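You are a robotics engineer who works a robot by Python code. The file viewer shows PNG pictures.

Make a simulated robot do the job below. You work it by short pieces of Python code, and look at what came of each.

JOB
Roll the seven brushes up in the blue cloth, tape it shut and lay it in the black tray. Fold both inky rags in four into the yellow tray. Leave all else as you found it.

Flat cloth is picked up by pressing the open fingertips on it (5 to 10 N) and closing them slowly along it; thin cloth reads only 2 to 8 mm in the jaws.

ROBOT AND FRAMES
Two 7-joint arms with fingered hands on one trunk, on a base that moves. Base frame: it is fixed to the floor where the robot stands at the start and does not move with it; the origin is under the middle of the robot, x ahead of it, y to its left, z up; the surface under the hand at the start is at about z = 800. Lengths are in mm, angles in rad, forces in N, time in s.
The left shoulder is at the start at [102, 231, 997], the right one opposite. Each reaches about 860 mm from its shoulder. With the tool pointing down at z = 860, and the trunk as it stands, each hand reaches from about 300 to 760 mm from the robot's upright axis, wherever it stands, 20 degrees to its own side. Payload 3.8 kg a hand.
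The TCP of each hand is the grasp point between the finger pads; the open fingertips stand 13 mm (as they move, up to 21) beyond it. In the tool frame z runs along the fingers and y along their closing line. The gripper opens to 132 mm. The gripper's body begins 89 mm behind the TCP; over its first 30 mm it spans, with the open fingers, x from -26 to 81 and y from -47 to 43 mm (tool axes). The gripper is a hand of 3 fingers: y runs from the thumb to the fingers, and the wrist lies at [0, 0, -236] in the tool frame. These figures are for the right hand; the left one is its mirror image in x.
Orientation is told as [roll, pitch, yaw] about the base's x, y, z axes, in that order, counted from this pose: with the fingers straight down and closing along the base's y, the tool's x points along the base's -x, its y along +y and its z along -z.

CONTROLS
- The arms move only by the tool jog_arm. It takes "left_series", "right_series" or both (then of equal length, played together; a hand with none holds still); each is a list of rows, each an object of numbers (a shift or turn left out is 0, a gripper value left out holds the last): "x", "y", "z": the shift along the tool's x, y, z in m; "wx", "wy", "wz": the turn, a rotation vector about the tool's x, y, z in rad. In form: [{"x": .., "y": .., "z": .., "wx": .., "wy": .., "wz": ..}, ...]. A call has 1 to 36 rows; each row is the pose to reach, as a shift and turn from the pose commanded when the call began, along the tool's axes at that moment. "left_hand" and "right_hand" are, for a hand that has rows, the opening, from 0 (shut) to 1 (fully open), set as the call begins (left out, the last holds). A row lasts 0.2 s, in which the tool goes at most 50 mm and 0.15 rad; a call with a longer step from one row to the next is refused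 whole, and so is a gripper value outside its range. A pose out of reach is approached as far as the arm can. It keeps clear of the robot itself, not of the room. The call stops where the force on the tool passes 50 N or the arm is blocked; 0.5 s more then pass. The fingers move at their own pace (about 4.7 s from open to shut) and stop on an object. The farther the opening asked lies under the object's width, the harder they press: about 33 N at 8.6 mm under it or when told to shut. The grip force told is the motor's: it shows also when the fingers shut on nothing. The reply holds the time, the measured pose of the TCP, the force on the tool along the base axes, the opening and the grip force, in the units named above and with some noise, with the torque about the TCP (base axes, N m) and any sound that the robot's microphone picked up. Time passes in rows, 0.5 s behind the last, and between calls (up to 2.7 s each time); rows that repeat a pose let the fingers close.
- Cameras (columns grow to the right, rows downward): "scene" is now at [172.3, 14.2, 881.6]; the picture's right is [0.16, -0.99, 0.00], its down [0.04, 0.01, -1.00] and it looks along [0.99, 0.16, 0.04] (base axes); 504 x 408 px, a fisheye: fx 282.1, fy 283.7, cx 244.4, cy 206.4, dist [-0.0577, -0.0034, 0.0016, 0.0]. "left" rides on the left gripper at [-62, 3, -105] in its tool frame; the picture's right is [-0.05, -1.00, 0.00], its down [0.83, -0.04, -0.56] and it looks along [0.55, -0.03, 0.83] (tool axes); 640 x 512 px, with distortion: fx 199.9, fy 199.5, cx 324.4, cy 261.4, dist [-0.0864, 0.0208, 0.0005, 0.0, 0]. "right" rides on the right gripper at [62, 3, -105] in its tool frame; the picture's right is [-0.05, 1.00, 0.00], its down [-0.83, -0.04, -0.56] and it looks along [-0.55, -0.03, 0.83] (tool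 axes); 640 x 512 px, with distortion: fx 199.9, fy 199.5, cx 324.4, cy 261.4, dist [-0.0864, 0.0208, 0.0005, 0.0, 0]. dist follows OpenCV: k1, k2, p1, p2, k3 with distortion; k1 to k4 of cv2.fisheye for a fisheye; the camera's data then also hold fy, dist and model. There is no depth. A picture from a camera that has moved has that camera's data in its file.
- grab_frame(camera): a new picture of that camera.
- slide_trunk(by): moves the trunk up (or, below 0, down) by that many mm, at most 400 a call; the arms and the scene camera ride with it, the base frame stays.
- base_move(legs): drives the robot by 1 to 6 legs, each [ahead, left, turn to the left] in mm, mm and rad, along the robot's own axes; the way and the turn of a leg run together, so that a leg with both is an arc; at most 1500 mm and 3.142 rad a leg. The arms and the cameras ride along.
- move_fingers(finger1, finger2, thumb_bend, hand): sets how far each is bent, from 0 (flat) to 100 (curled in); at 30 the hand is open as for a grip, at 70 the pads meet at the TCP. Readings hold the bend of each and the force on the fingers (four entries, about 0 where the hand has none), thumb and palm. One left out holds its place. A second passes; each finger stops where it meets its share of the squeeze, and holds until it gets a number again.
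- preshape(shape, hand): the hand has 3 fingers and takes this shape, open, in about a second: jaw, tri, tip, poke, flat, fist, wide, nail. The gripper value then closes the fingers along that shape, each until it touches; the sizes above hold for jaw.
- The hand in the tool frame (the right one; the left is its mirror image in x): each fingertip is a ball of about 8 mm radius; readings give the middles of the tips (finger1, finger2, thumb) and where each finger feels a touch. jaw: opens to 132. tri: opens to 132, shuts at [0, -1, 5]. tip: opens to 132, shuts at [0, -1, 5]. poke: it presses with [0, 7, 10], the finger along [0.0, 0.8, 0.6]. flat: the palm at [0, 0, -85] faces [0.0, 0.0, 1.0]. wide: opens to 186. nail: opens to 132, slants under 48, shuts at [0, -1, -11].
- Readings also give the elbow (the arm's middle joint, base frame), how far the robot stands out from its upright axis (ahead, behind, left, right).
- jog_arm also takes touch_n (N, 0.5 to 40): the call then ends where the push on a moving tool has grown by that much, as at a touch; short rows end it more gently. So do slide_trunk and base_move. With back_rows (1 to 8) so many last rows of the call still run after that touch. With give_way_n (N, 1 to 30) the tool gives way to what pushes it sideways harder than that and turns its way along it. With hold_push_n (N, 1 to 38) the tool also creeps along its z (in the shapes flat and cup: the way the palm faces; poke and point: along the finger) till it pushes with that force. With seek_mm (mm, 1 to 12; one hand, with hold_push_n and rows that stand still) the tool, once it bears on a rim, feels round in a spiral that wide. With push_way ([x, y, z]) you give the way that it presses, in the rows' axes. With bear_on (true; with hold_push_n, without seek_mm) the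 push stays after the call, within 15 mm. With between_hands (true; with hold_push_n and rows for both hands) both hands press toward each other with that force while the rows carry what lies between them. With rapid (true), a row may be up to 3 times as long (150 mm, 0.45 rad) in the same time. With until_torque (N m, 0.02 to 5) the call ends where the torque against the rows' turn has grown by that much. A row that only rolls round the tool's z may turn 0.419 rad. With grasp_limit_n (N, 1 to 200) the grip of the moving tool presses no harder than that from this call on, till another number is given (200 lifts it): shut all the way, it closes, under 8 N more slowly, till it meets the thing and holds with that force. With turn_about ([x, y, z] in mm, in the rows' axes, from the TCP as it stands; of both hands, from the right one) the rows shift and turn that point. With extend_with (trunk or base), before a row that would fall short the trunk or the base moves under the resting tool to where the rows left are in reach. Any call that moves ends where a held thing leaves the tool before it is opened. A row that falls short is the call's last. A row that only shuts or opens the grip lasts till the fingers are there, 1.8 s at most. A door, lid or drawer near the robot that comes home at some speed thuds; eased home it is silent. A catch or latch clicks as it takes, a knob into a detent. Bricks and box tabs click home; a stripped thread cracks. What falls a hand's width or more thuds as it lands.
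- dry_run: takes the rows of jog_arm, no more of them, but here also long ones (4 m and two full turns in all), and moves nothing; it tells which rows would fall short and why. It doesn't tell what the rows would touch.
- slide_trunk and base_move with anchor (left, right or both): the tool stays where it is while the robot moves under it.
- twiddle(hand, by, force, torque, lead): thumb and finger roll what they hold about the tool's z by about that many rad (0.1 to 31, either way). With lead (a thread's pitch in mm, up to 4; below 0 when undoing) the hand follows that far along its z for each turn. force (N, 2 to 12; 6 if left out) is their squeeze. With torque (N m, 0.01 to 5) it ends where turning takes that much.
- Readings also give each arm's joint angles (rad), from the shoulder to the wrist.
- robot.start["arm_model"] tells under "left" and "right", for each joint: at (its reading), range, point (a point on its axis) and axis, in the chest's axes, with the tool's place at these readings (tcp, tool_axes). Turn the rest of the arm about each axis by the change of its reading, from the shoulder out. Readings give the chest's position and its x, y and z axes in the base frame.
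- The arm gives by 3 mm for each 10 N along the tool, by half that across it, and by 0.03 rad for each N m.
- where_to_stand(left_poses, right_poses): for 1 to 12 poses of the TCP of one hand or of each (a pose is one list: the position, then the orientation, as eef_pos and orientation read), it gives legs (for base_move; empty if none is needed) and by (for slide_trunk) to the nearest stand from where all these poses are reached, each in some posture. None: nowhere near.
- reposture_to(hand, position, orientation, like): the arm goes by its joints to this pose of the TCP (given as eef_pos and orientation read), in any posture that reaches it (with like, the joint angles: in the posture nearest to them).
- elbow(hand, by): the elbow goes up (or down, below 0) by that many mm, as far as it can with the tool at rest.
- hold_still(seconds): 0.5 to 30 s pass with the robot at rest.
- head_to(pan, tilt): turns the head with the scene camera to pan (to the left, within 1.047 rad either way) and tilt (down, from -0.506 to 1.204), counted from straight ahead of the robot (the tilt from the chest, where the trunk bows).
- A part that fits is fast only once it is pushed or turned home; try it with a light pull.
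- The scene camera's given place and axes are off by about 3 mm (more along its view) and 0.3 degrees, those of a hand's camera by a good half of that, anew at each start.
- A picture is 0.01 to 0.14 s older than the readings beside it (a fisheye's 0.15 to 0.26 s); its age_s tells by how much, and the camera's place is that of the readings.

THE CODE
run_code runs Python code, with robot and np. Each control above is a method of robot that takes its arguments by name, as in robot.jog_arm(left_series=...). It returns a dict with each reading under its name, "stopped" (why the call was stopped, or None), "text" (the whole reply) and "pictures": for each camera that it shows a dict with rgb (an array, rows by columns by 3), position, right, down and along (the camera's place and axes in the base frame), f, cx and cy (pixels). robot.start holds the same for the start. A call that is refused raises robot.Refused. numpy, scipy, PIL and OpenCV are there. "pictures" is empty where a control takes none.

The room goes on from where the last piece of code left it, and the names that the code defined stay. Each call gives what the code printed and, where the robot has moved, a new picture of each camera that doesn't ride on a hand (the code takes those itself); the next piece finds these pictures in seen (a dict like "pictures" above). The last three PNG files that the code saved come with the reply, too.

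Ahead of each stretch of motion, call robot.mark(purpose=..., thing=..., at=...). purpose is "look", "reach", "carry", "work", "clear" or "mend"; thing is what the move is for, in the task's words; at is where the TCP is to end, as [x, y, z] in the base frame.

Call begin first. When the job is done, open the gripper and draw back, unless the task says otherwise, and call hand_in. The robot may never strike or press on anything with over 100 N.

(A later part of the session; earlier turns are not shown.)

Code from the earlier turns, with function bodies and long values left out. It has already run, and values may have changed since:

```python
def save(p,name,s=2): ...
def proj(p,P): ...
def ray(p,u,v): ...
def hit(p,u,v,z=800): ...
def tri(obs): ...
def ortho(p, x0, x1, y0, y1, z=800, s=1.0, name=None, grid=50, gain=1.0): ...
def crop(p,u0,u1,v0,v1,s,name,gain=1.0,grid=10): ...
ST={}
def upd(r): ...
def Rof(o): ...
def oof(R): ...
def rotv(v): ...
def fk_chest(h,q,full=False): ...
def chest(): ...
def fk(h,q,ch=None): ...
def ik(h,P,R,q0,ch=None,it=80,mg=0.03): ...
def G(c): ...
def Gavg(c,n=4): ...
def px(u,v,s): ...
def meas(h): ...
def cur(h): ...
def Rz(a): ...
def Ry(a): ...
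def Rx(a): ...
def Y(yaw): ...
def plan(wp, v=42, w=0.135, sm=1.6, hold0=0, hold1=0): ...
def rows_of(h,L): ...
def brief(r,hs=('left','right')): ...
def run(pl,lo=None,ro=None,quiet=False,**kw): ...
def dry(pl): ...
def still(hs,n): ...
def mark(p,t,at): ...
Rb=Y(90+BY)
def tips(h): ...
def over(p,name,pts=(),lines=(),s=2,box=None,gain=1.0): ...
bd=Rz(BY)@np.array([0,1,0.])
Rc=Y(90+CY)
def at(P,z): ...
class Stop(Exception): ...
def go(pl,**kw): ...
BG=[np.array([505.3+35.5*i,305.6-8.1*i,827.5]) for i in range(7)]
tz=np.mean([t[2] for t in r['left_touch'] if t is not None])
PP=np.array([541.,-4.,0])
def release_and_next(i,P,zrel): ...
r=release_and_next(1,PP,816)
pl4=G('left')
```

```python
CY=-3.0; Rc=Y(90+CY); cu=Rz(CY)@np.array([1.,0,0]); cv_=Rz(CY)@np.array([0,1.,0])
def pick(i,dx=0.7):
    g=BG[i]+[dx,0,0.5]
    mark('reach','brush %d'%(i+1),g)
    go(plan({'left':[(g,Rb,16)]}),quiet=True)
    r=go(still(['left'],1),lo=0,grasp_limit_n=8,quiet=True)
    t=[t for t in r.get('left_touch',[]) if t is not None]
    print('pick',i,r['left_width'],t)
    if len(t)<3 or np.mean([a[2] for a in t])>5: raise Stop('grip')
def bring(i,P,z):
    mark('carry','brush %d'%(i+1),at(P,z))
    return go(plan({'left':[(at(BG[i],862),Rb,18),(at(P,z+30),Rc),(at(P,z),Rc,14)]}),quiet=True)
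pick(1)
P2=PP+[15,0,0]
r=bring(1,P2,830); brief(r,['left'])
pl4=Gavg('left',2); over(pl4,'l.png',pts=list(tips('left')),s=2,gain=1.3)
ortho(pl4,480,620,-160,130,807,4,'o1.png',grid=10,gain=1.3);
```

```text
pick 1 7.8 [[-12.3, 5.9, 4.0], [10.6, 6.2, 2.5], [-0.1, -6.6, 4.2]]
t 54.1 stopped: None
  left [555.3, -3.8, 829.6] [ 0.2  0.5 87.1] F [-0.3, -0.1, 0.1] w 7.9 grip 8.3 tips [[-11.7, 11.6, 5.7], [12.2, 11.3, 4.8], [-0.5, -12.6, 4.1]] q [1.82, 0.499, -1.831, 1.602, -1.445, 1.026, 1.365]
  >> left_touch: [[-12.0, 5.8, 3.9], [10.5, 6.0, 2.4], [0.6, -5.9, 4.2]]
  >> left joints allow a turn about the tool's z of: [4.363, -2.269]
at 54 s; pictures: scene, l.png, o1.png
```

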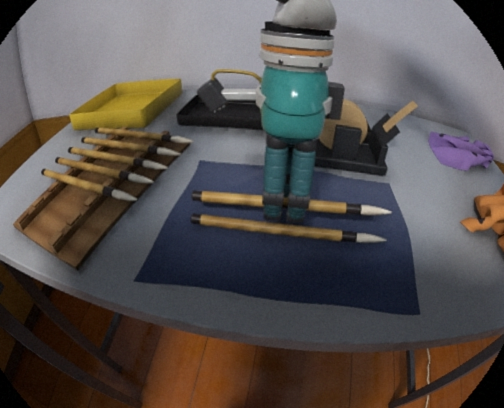

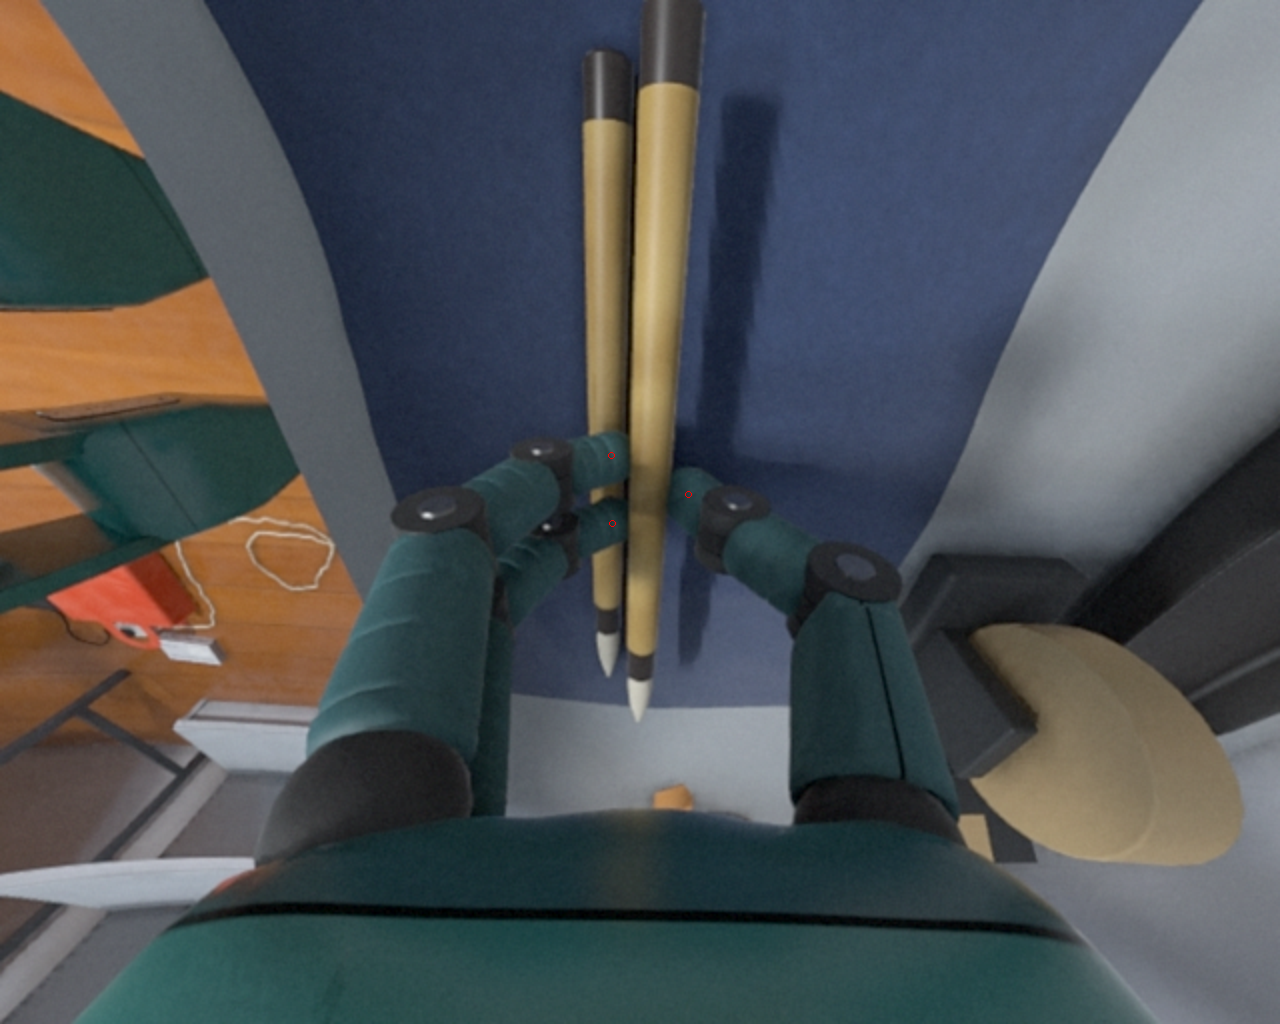

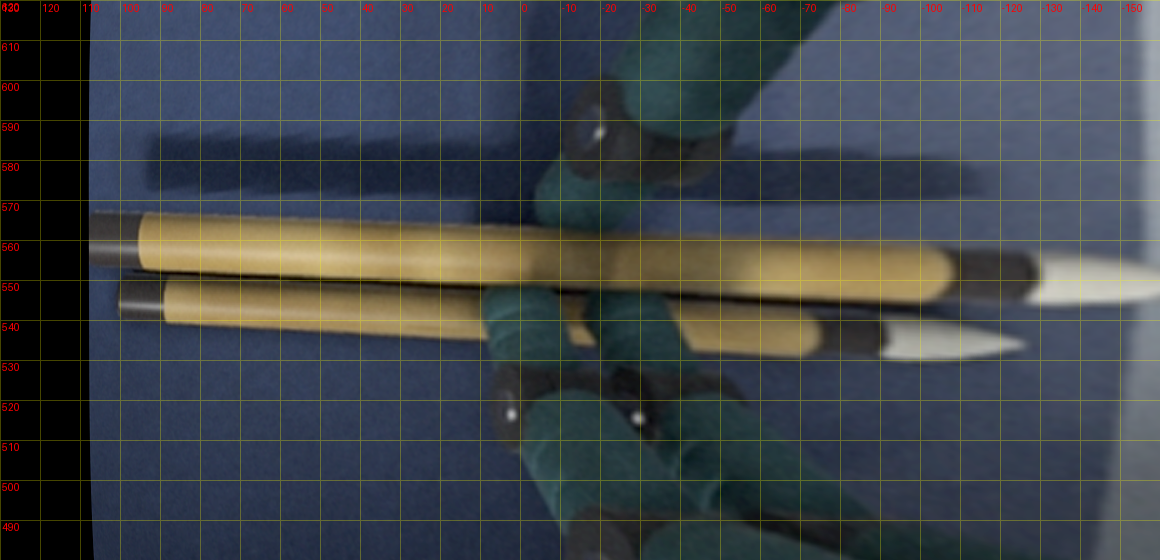

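```python
P2=PP+[12.0,0,0]
mark('carry','brush 2',at(P2,826))
r=go(plan({'left':[(at(P2,826),Rc,8)]},sm=0.5),quiet=True)
r=release_and_next(2,P2,826); brief(r,['left'])
ortho(Gavg('right'),480,640,-180,150,807,4,'o1.png',grid=20,gain=1.3);
```

```text
t 59.0 stopped: None
  left [575.7, 289.5, 854.3] [-0.2  0.3 77.4] F [-0.2, -0.5, 0.3] w 21.4 grip 0.1 tips [[-11.4, 19.2, 4.7], [12.5, 19.1, 5.9], [-0.1, -20.3, 3.4]] q [1.737, 1.241, -1.929, 1.824, -1.454, 0.988, 0.635]
  >> left joints allow a turn about the tool's z of: [3.665, -2.443]
at 59 s; pictures: scene, o1.png
```

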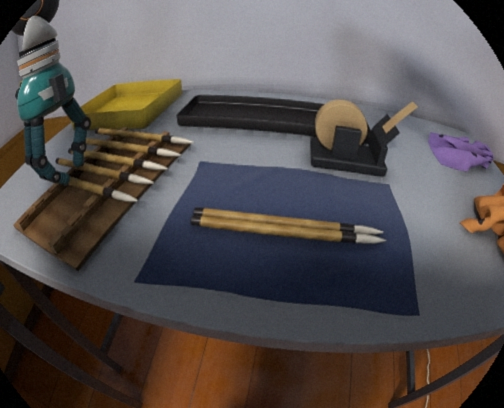

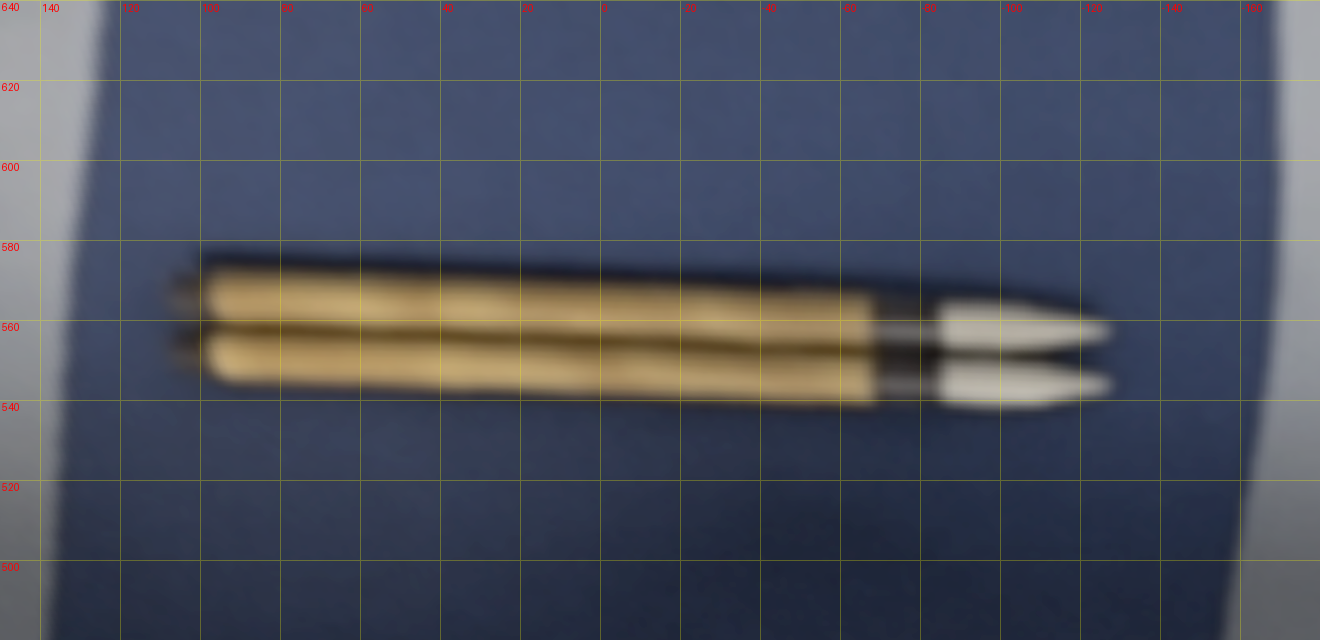

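```python
pick(2)
P3=PP+[24.5,-0.7,0]
bring(2,P3,826)
r=release_and_next(3,P3,826); brief(r,['left'])
ortho(Gavg('right'),480,640,-180,150,807,4,'o1.png',grid=20,gain=1.3);
```

```text
pick 2 7.6 [[-11.6, 5.7, 3.3], [10.6, 6.0, 2.8], [-1.0, -5.0, 2.3]]
t 68.4 stopped: None
  left [611.8, 281.5, 854.8] [-0.1  0.3 77.2] F [-0.5, -0.3, -0.2] w 22.1 grip 0.0 tips [[-12.3, 18.6, 5.9], [12.2, 18.9, 4.7], [0.3, -20.8, 4.1]] q [1.724, 1.155, -1.892, 1.67, -1.388, 1.021, 0.555]
  >> left joints allow a turn about the tool's z of: [3.491, -2.443]
at 68 s; pictures: scene, o1.png
```

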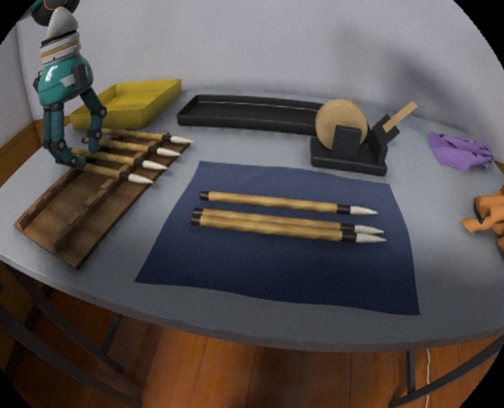

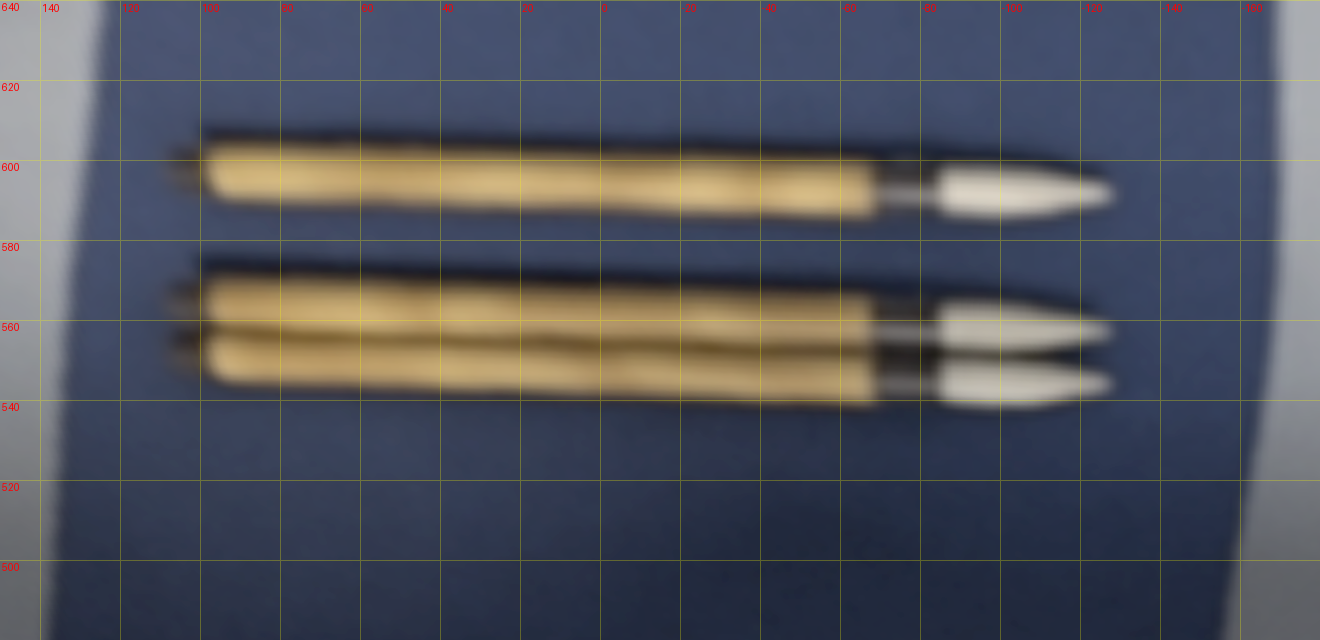

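```python
pick(3)
mark('carry','brush 4',[589.5,-6,816.5])
r=go(plan({'left':[(at(BG[3],862),Rb,18),([619,-7,846],Rc),([618,-7,816.5],Rc,14),([590,-6,816.5],Rc,7)]},sm=1.2))
pl4=Gavg('left',2)
ortho(pl4,480,620,-160,130,807,4,'o1.png',grid=10,gain=1.3);
```

```text
pick 3 8.8 [[-11.9, 6.2, 2.4], [10.6, 6.2, 3.3], [-0.5, -4.8, 2.4]]
t 74.6 stopped: None
  left [589.5, -5.4, 816.3] [-0.1  0.2 86.9] F [0.3, -0.3, 0.5] w 8.8 grip 8.0 tips [[-12.2, 11.6, 4.6], [12.4, 10.7, 5.2], [0.0, -11.9, 3.5]] q [1.787, 0.447, -1.836, 1.433, -1.401, 1.033, 1.234]
  >> left_touch: [[-12.0, 8.5, 2.5], [11.0, 5.5, 3.6], [1.0, -5.0, 2.5]]
  >> left joints allow a turn about the tool's z of: [4.189, -2.269]
at 75 s; pictures: scene, o1.png
```

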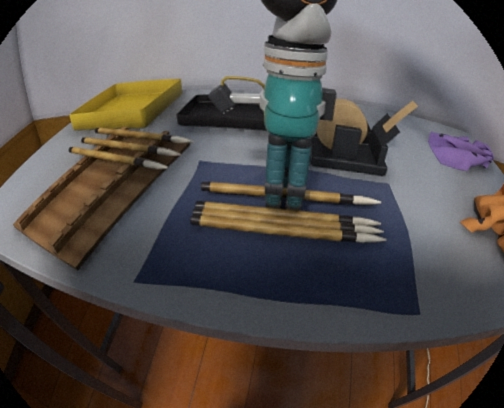

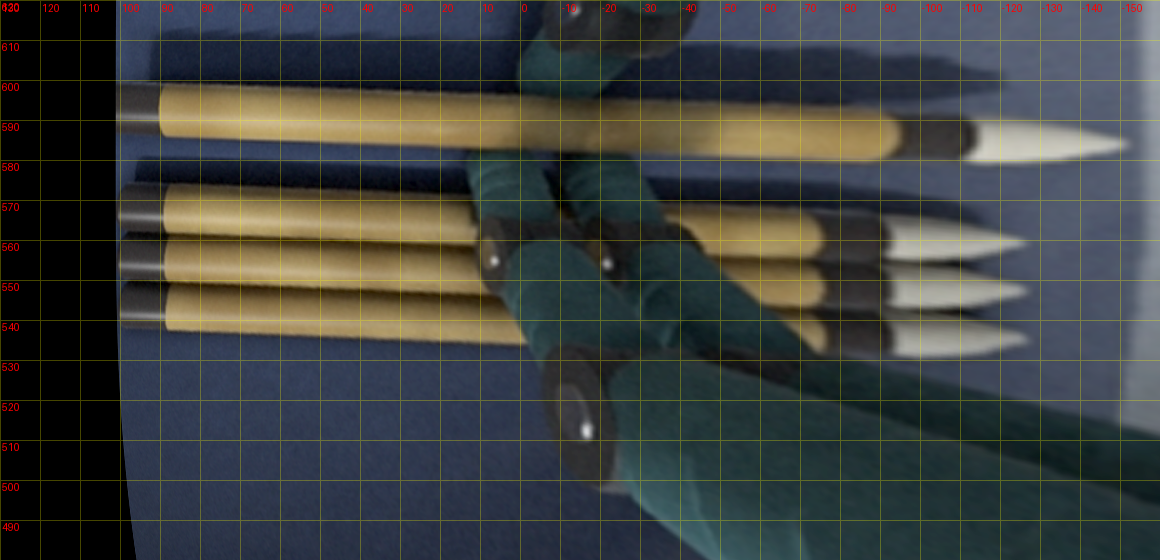

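```python
CY=-2.0; Rc=Y(90+CY)
P4=np.array([578.3,-5,0])
mark('carry','brush 4',at(P4,826))
r=go(plan({'left':[([590,-5,826],Rc,10),(at(P4,826),Rc,10)]},sm=0.8),quiet=True)
r=release_and_next(4,P4,826); brief(r,['left'])
ortho(Gavg('right'),480,640,-180,150,807,4,'o1.png',grid=20,gain=1.3);
pl4=G('left'); over(pl4,'l.png',pts=list(tips('left')),lines=[(at(b,825.5)+104*bd,at(b,825.5)-124*bd) for b in BG[4:]],gain=1.2)
```

```text
t 79.5 stopped: None
  left [646.7, 273.9, 855.1] [ 0.   0.3 77.6] F [-0.2, 0.1, 0.2] w 22.1 grip 0.1 tips [[-11.8, 19.0, 5.6], [12.1, 19.5, 5.4], [0.1, -21.5, 3.4]] q [1.695, 1.068, -1.838, 1.503, -1.34, 1.07, 0.48]
  >> left joints allow a turn about the tool's z of: [3.491, -2.793]
at 79 s; pictures: scene, o1.png, l.png
```

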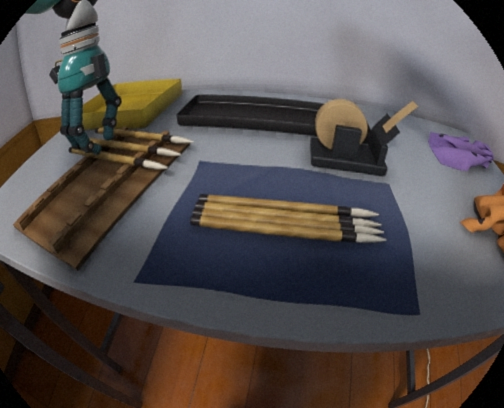

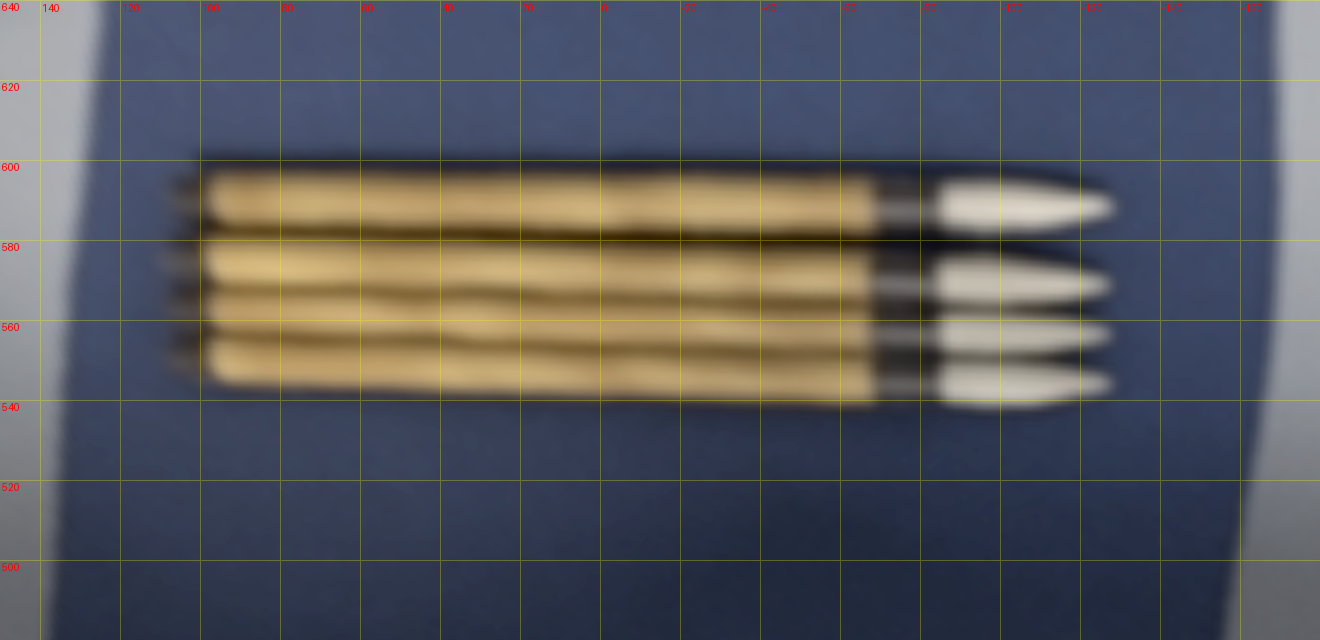

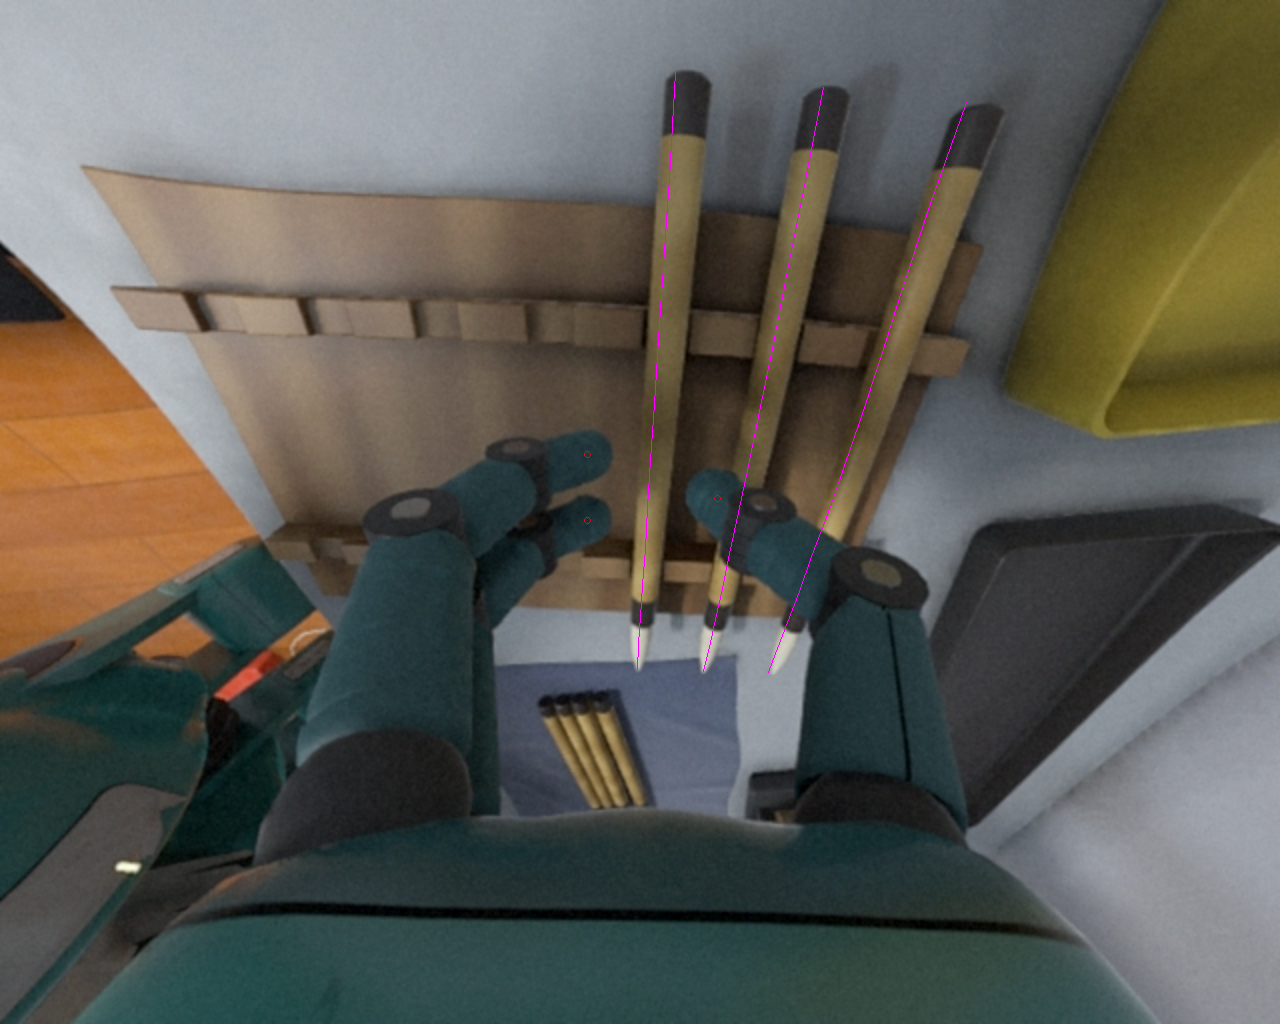

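```python
pick(4,dx=1.8)
P5=np.array([545.5,-4,0])
mark('carry','brush 5',at(P5,826.5))
r=go(plan({'left':[(at(BG[4],862),Rb,18),([613,-6,846],Rc),([612,-6,816.5],Rc,14),([601.5,-6,816.5],Rc,6),([603,-6,836],Rc,14),(at(P5,838),Rc,25),(at(P5,828),Rc,8)]},sm=1.2))
pl4=Gavg('left',2)
ortho(pl4,480,620,-160,130,807,4,'o1.png',grid=10,gain=1.3);
```

```text
pick 4 4.8 []
Traceback (most recent call last):
  File "code21", line 2, in <module>
    pick(4,dx=1.8)
    ~~~~^^^^^^^^^^
  File "code16", line 10, in pick
    if len(t)<3 or np.mean([a[2] for a in t])>5: raise Stop('grip')
                                                 ^^^^^^^^^^^^^^^^^^
Stop: grip
at 82 s; pictures: scene
```

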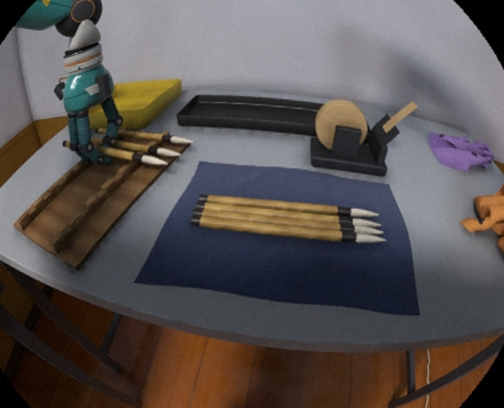

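```python
print({k:v for k,v in ST.items() if k.startswith('left')})
pl4=G('left'); over(pl4,'l.png',pts=list(tips('left')),s=4,box=(200,450,60,380),gain=1.3)
```

```text
{'left_eef_pos': [648.9, 273.5, 827.0], 'left_orientation': [0.0, 0.005, 1.354], 'left_ft_force': [-0.4, -0.2, 0.0], 'left_ft_torque': [0.03, -0.07, 0.01], 'left_width': 4.8, 'left_finger_force': 8.2, 'left_shape': 'jaw', 'left_bend': [71.0, 71.0, 71.0], 'left_finger forces': [0.0, 0.0, 0.0, 0.0, 0.0, 0.0], 'left_fingertips': [[-12.4, 6.8, 3.3], [12.5, 5.9, 2.6], [0.1, -3.8, 0.9]], 'left_joint angles': [1.66, 1.021, -1.871, 1.457, -1.342, 1.012, 0.471], 'left_elbow': [433.1, 414.8, 1214.9], "left joints allow a turn about the tool's z of": [3.491, -2.618], 'left_mean force': [-0.3, -0.09, 0.25], 'left_touch': [[-12.0, 4.6, 2.9], [11.4, 5.4, 3.5], [0.3, -5.8, 3.0]]}
at 82 s; pictures: l.png
```

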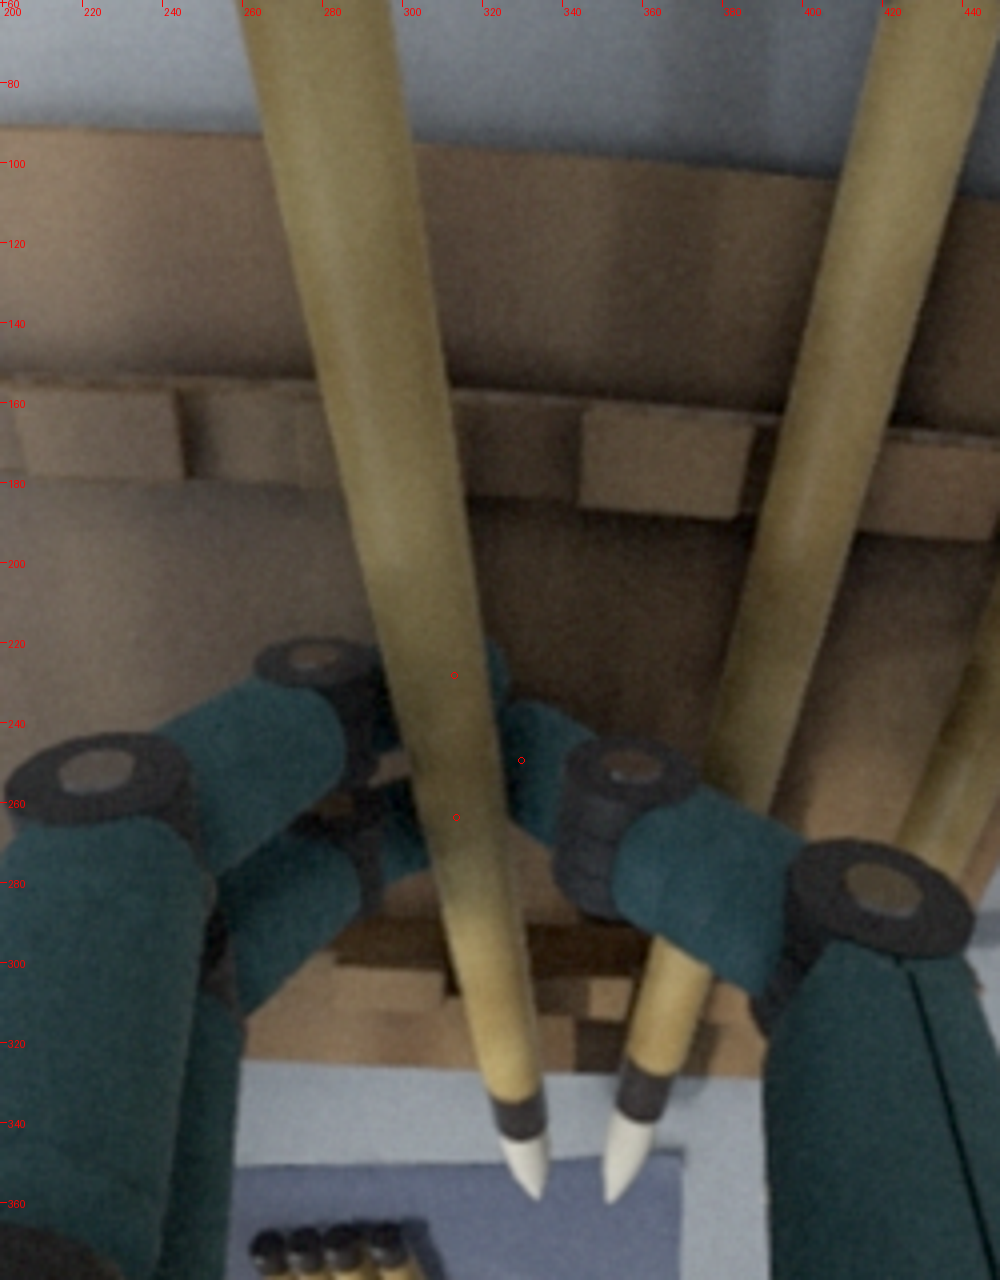

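```python
mark('mend','brush 5',BG[4]+[1.8,0,2.3])
r=go(still(['left'],1),lo=20,quiet=True)
pl4=G('left'); over(pl4,'l.png',pts=list(tips('left')),lines=[(at(b,825.5)+104*bd,at(b,825.5)-124*bd) for b in BG[4:]],s=4,box=(200,450,60,380),gain=1.3)
```

```text
at 83 s; pictures: scene, l.png
```

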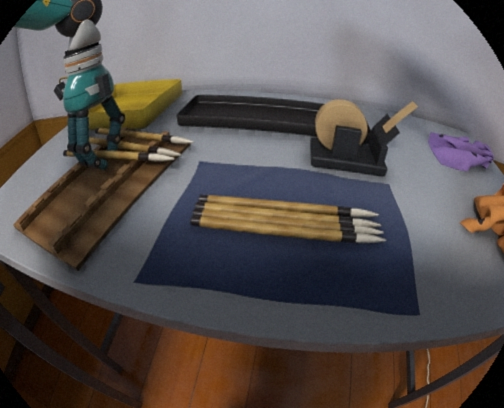

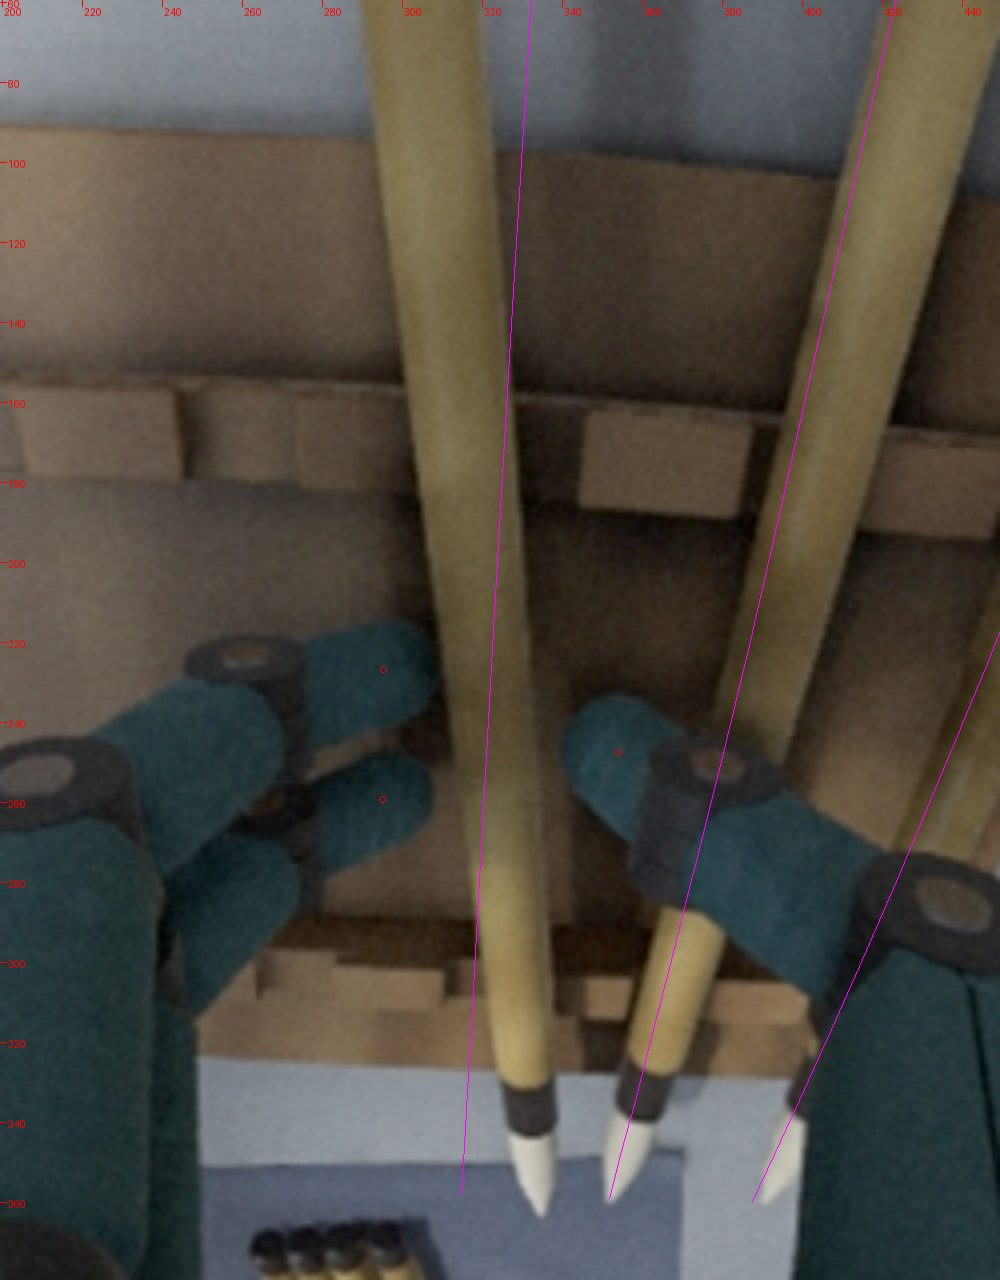

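```python
pl4=Gavg('left',2)
# edges of brushes in rows of the picture -> centre line and width
def shaft(p,v,u0,u1):
    a=p['rgb'][v-1:v+2,u0:u1].astype(float).mean(0); s=(a[:,1]-a[:,2])/(a.sum(1)+1)
    th=(s.max()+np.median(np.sort(s)[:8]))/2; k=np.where(s>th)[0]
    return u0+k[0]-.5,u0+k[-1]+.5
for v,(a,b) in [(70,(275,335)),(70,(405,465)),(200,(295,345)),(200,(370,420))]:
    e=shaft(pl4,v,a,b); d0=ray(pl4,e[0],v); d1=ray(pl4,e[1],v); ang=np.arccos(d0@d1)
    d=(d0+d1)/np.linalg.norm(d0+d1); print(v,e,(pl4['position']+d*6/np.sin(ang/2)).round(1),hit(pl4,np.mean(e),v,829).round(1))
print(hit(pl4,334.5,363,829),hit(pl4,352,359,825.5))
ortho(pl4,600,740,130,390,829,5,'o1.png',grid=10,gain=1.3);
```

```text
70 (np.float64(290.5), np.float64(319.5)) [655.3 358.5 823.3] [655.5 357.3 829. ]
70 (np.float64(418.5), np.float64(449.5)) [708.  350.4 824.2] [706.  349.7 829. ]
200 (np.float64(303.5), np.float64(332.5)) [652.8 310.6 849.4] [651.2 304.7 829. ]
200 (np.float64(384.5), np.float64(412.5)) [687.8 303.5 843.8] [692.7 298.2 829. ]
[638.44473217 146.50811136 829.        ] [655.7734677 144.605458  825.5      ]
at 83 s; pictures: o1.png
```

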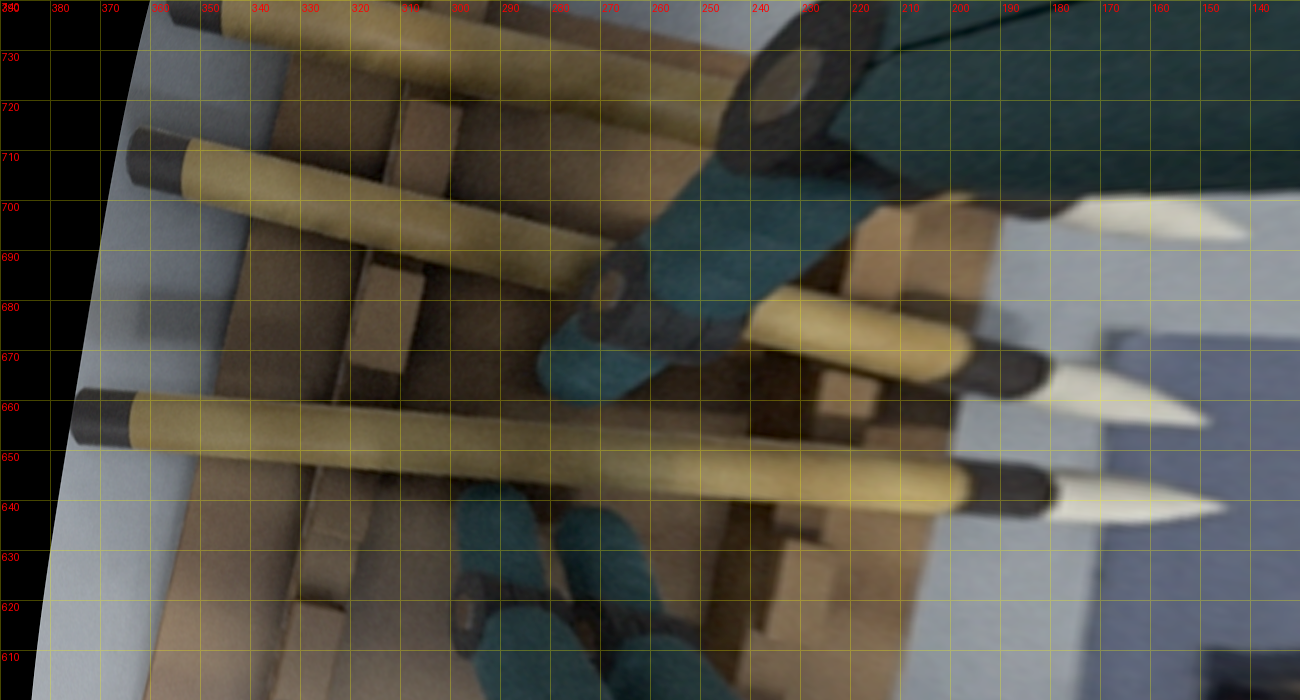

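```python
R5=Y(90-4.6); g5=np.array([648.3,271.5,832.8])
mark('mend','brush 5',g5)
go(plan({'left':[(g5,R5,10)]},sm=0.8),quiet=True)
r=go(still(['left'],1),lo=0,grasp_limit_n=8)
```

```text
t 85.3 stopped: None
  left [648.5, 272.5, 832.0] [ 0.   0.2 85.4] F [-0.1, -0.2, 0.0] w 9.8 grip 7.5 tips [[-12.2, 12.0, 5.0], [12.1, 10.7, 5.0], [0.2, -13.3, 3.7]] q [1.674, 1.026, -1.876, 1.468, -1.339, 1.018, 0.613]
  >> left_mean force: [-0.15, -0.17, 0.12]
  >> left_touch: [[-11.7, 6.0, 4.9], [11.0, 4.9, 4.7], [0.4, -7.0, 3.8]]
  >> right_mean force: [-0.11, 0.03, 0.18]
  >> left joints allow a turn about the tool's z of: [3.491, -2.443]
at 85 s; pictures: scene
```

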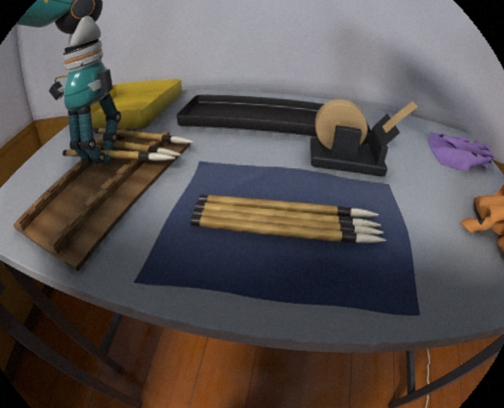

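```python
P5=np.array([545.5,-4,0])
mark('carry','brush 5',at(P5,826.5))
r=go(plan({'left':[(at(g5,864),R5,18),([613,-6,846],Rc),([612,-6,816.5],Rc,14),([601.5,-6,816.5],Rc,6),([603,-6,836],Rc,14),(at(P5,838),Rc,25),(at(P5,828),Rc,8)]},sm=1.2))
pl4=Gavg('left',2)
ortho(pl4,480,620,-160,130,807,4,'o1.png',grid=10,gain=1.3);
```

```text
t 89.5 stopped: None
  left [544.7, -3.3, 828.1] [ 0.   0.3 87.9] F [-0.2, -0.1, -0.1] w 9.8 grip 8.1 tips [[-12.2, 12.0, 5.0], [12.1, 10.7, 5.0], [0.2, -13.3, 3.7]] q [1.847, 0.492, -1.871, 1.641, -1.442, 0.986, 1.419]
  >> left_touch: [[-12.1, 5.9, 4.8], [10.9, 5.0, 5.3], [0.6, -6.4, 4.1]]
  >> left joints allow a turn about the tool's z of: [4.363, -1.571]
at 90 s; pictures: scene, o1.png
```

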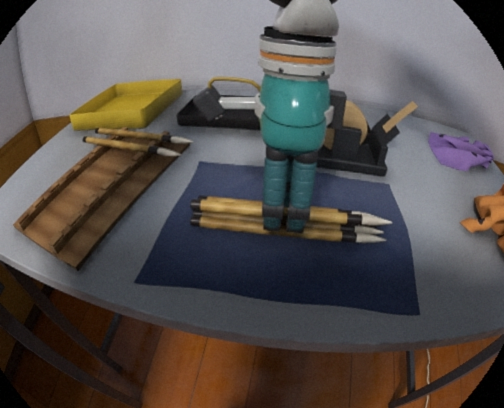

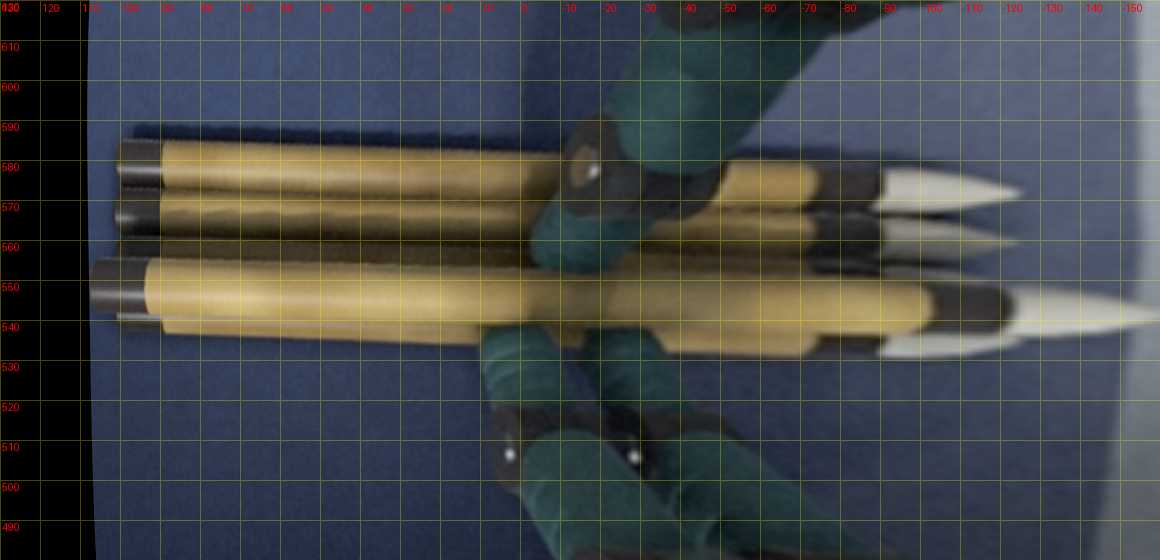

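```python
mark('carry','brush 5',at(P5,825.5))
go(plan({'left':[(at(P5,825.5),Rc,8)]},sm=0.5),quiet=True)
r=release_and_next(5,P5,825.5); brief(r,['left'])
ortho(Gavg('right'),480,640,-180,150,807,4,'o1.png',grid=20,gain=1.3);
pl4=G('left'); ortho(pl4,620,760,130,390,826,5,'o2.png',grid=10,gain=1.3);
```

```text
t 94.2 stopped: None
  left [682.3, 265.6, 854.8] [-0.3  0.3 77.2] F [-0.2, -0.2, -0.1] w 22.1 grip 0.0 tips [[-12.2, 19.6, 5.2], [12.3, 19.1, 6.4], [0.2, -20.0, 3.9]] q [1.689, 0.967, -1.827, 1.318, -1.279, 1.098, 0.384]
  >> left joints allow a turn about the tool's z of: [3.316, -2.793]
at 94 s; pictures: scene, o1.png, o2.png
```

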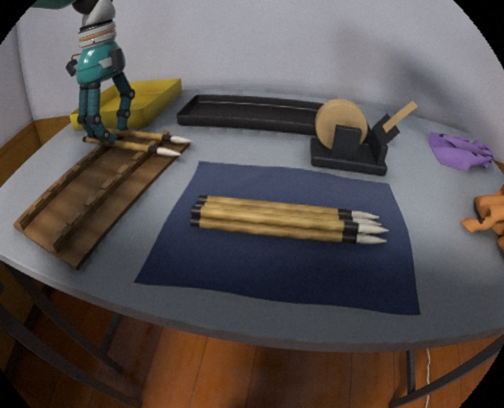

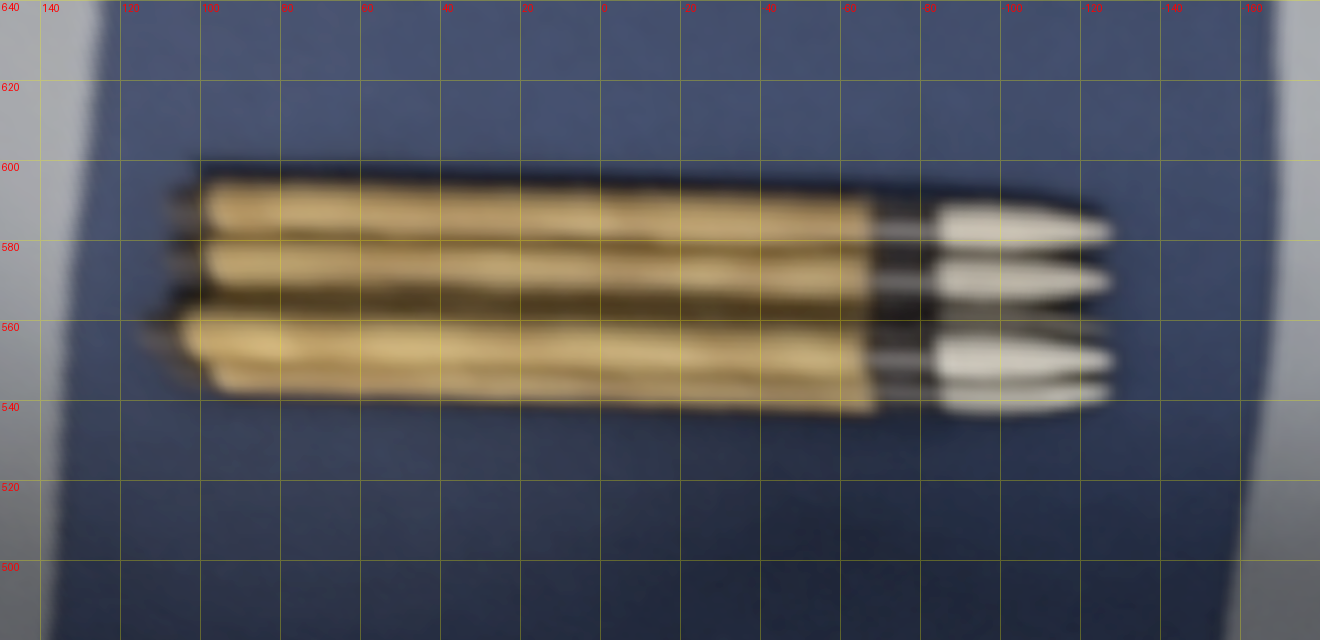

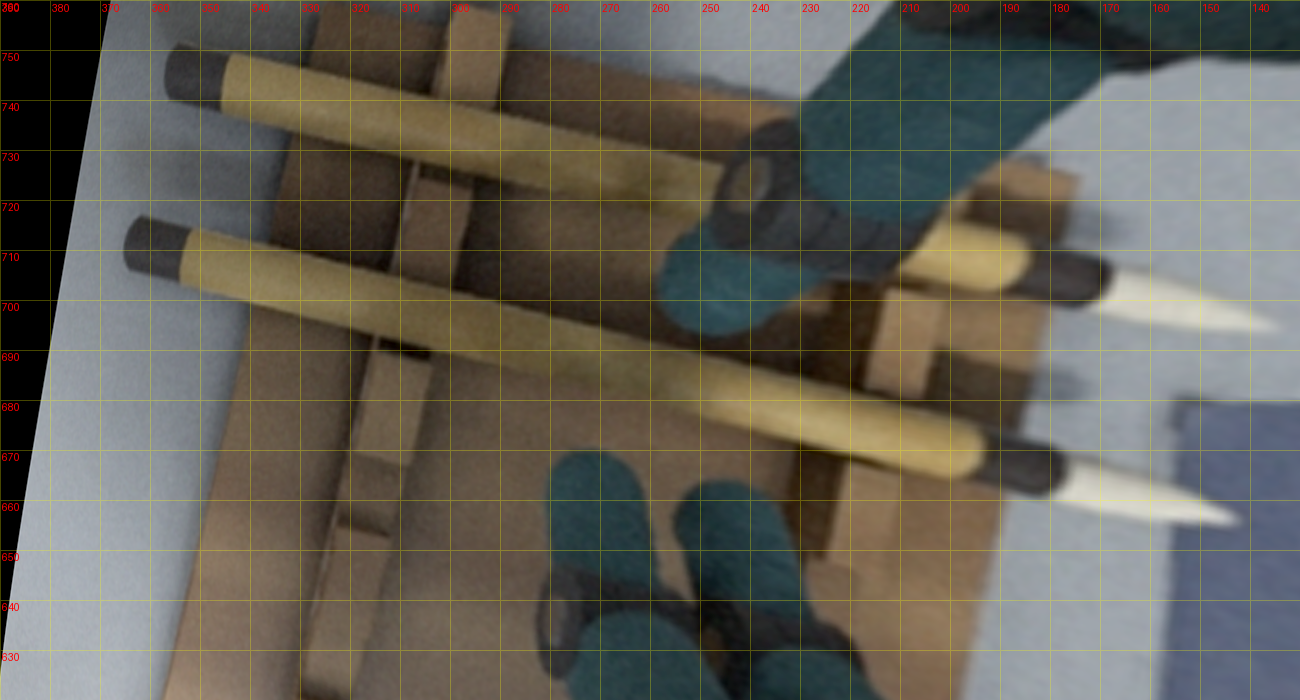

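```python
def pick2(i,g,R):
    mark('reach','brush %d'%(i+1),g)
    go(plan({'left':[(g,R,16)]}),quiet=True)
    r=go(still(['left'],1),lo=0,grasp_limit_n=8,quiet=True)
    t=[t for t in r.get('left_touch',[]) if t is not None]
    print('pick',i,r['left_width'],t)
    if len(t)<3 or np.mean([a[2] for a in t])>5.7: raise Stop('grip')
BG[5]=np.array([685.6,263.7,829.8]); R6=Y(90-13.8)
pick2(5,BG[5],R6)
P6=np.array([570.3,-4.5,0])
mark('carry','brush 6',at(P6,831.5))
r=go(plan({'left':[(at(BG[5],864),R6,18),(at(P6,864),Rc),(at(P6,832),Rc,14)]}))
pl4=Gavg('left',2)
ortho(pl4,480,620,-160,130,807,4,'o1.png',grid=10,gain=1.3);
```

```text
pick 5 7.6 [[-11.9, 5.6, 3.0], [10.7, 6.0, 4.8], [-0.1, -5.5, 5.2]]
t 99.5 stopped: None
  left [570.3, -4.7, 832.3] [-0.2  0.3 87.9] F [0.0, 0.0, -0.1] w 6.1 grip 8.2 tips [[-11.2, 11.1, 4.7], [12.4, 11.7, 5.7], [-0.1, -13.2, 4.3]] q [1.838, 0.48, -1.857, 1.543, -1.398, 1.012, 1.325]
  >> left_touch: [[-11.8, 6.0, 5.0], [10.6, 5.0, 4.8], [-0.5, -5.8, 4.9]]
  >> left joints allow a turn about the tool's z of: [4.189, -1.745]
at 100 s; pictures: scene, o1.png
```

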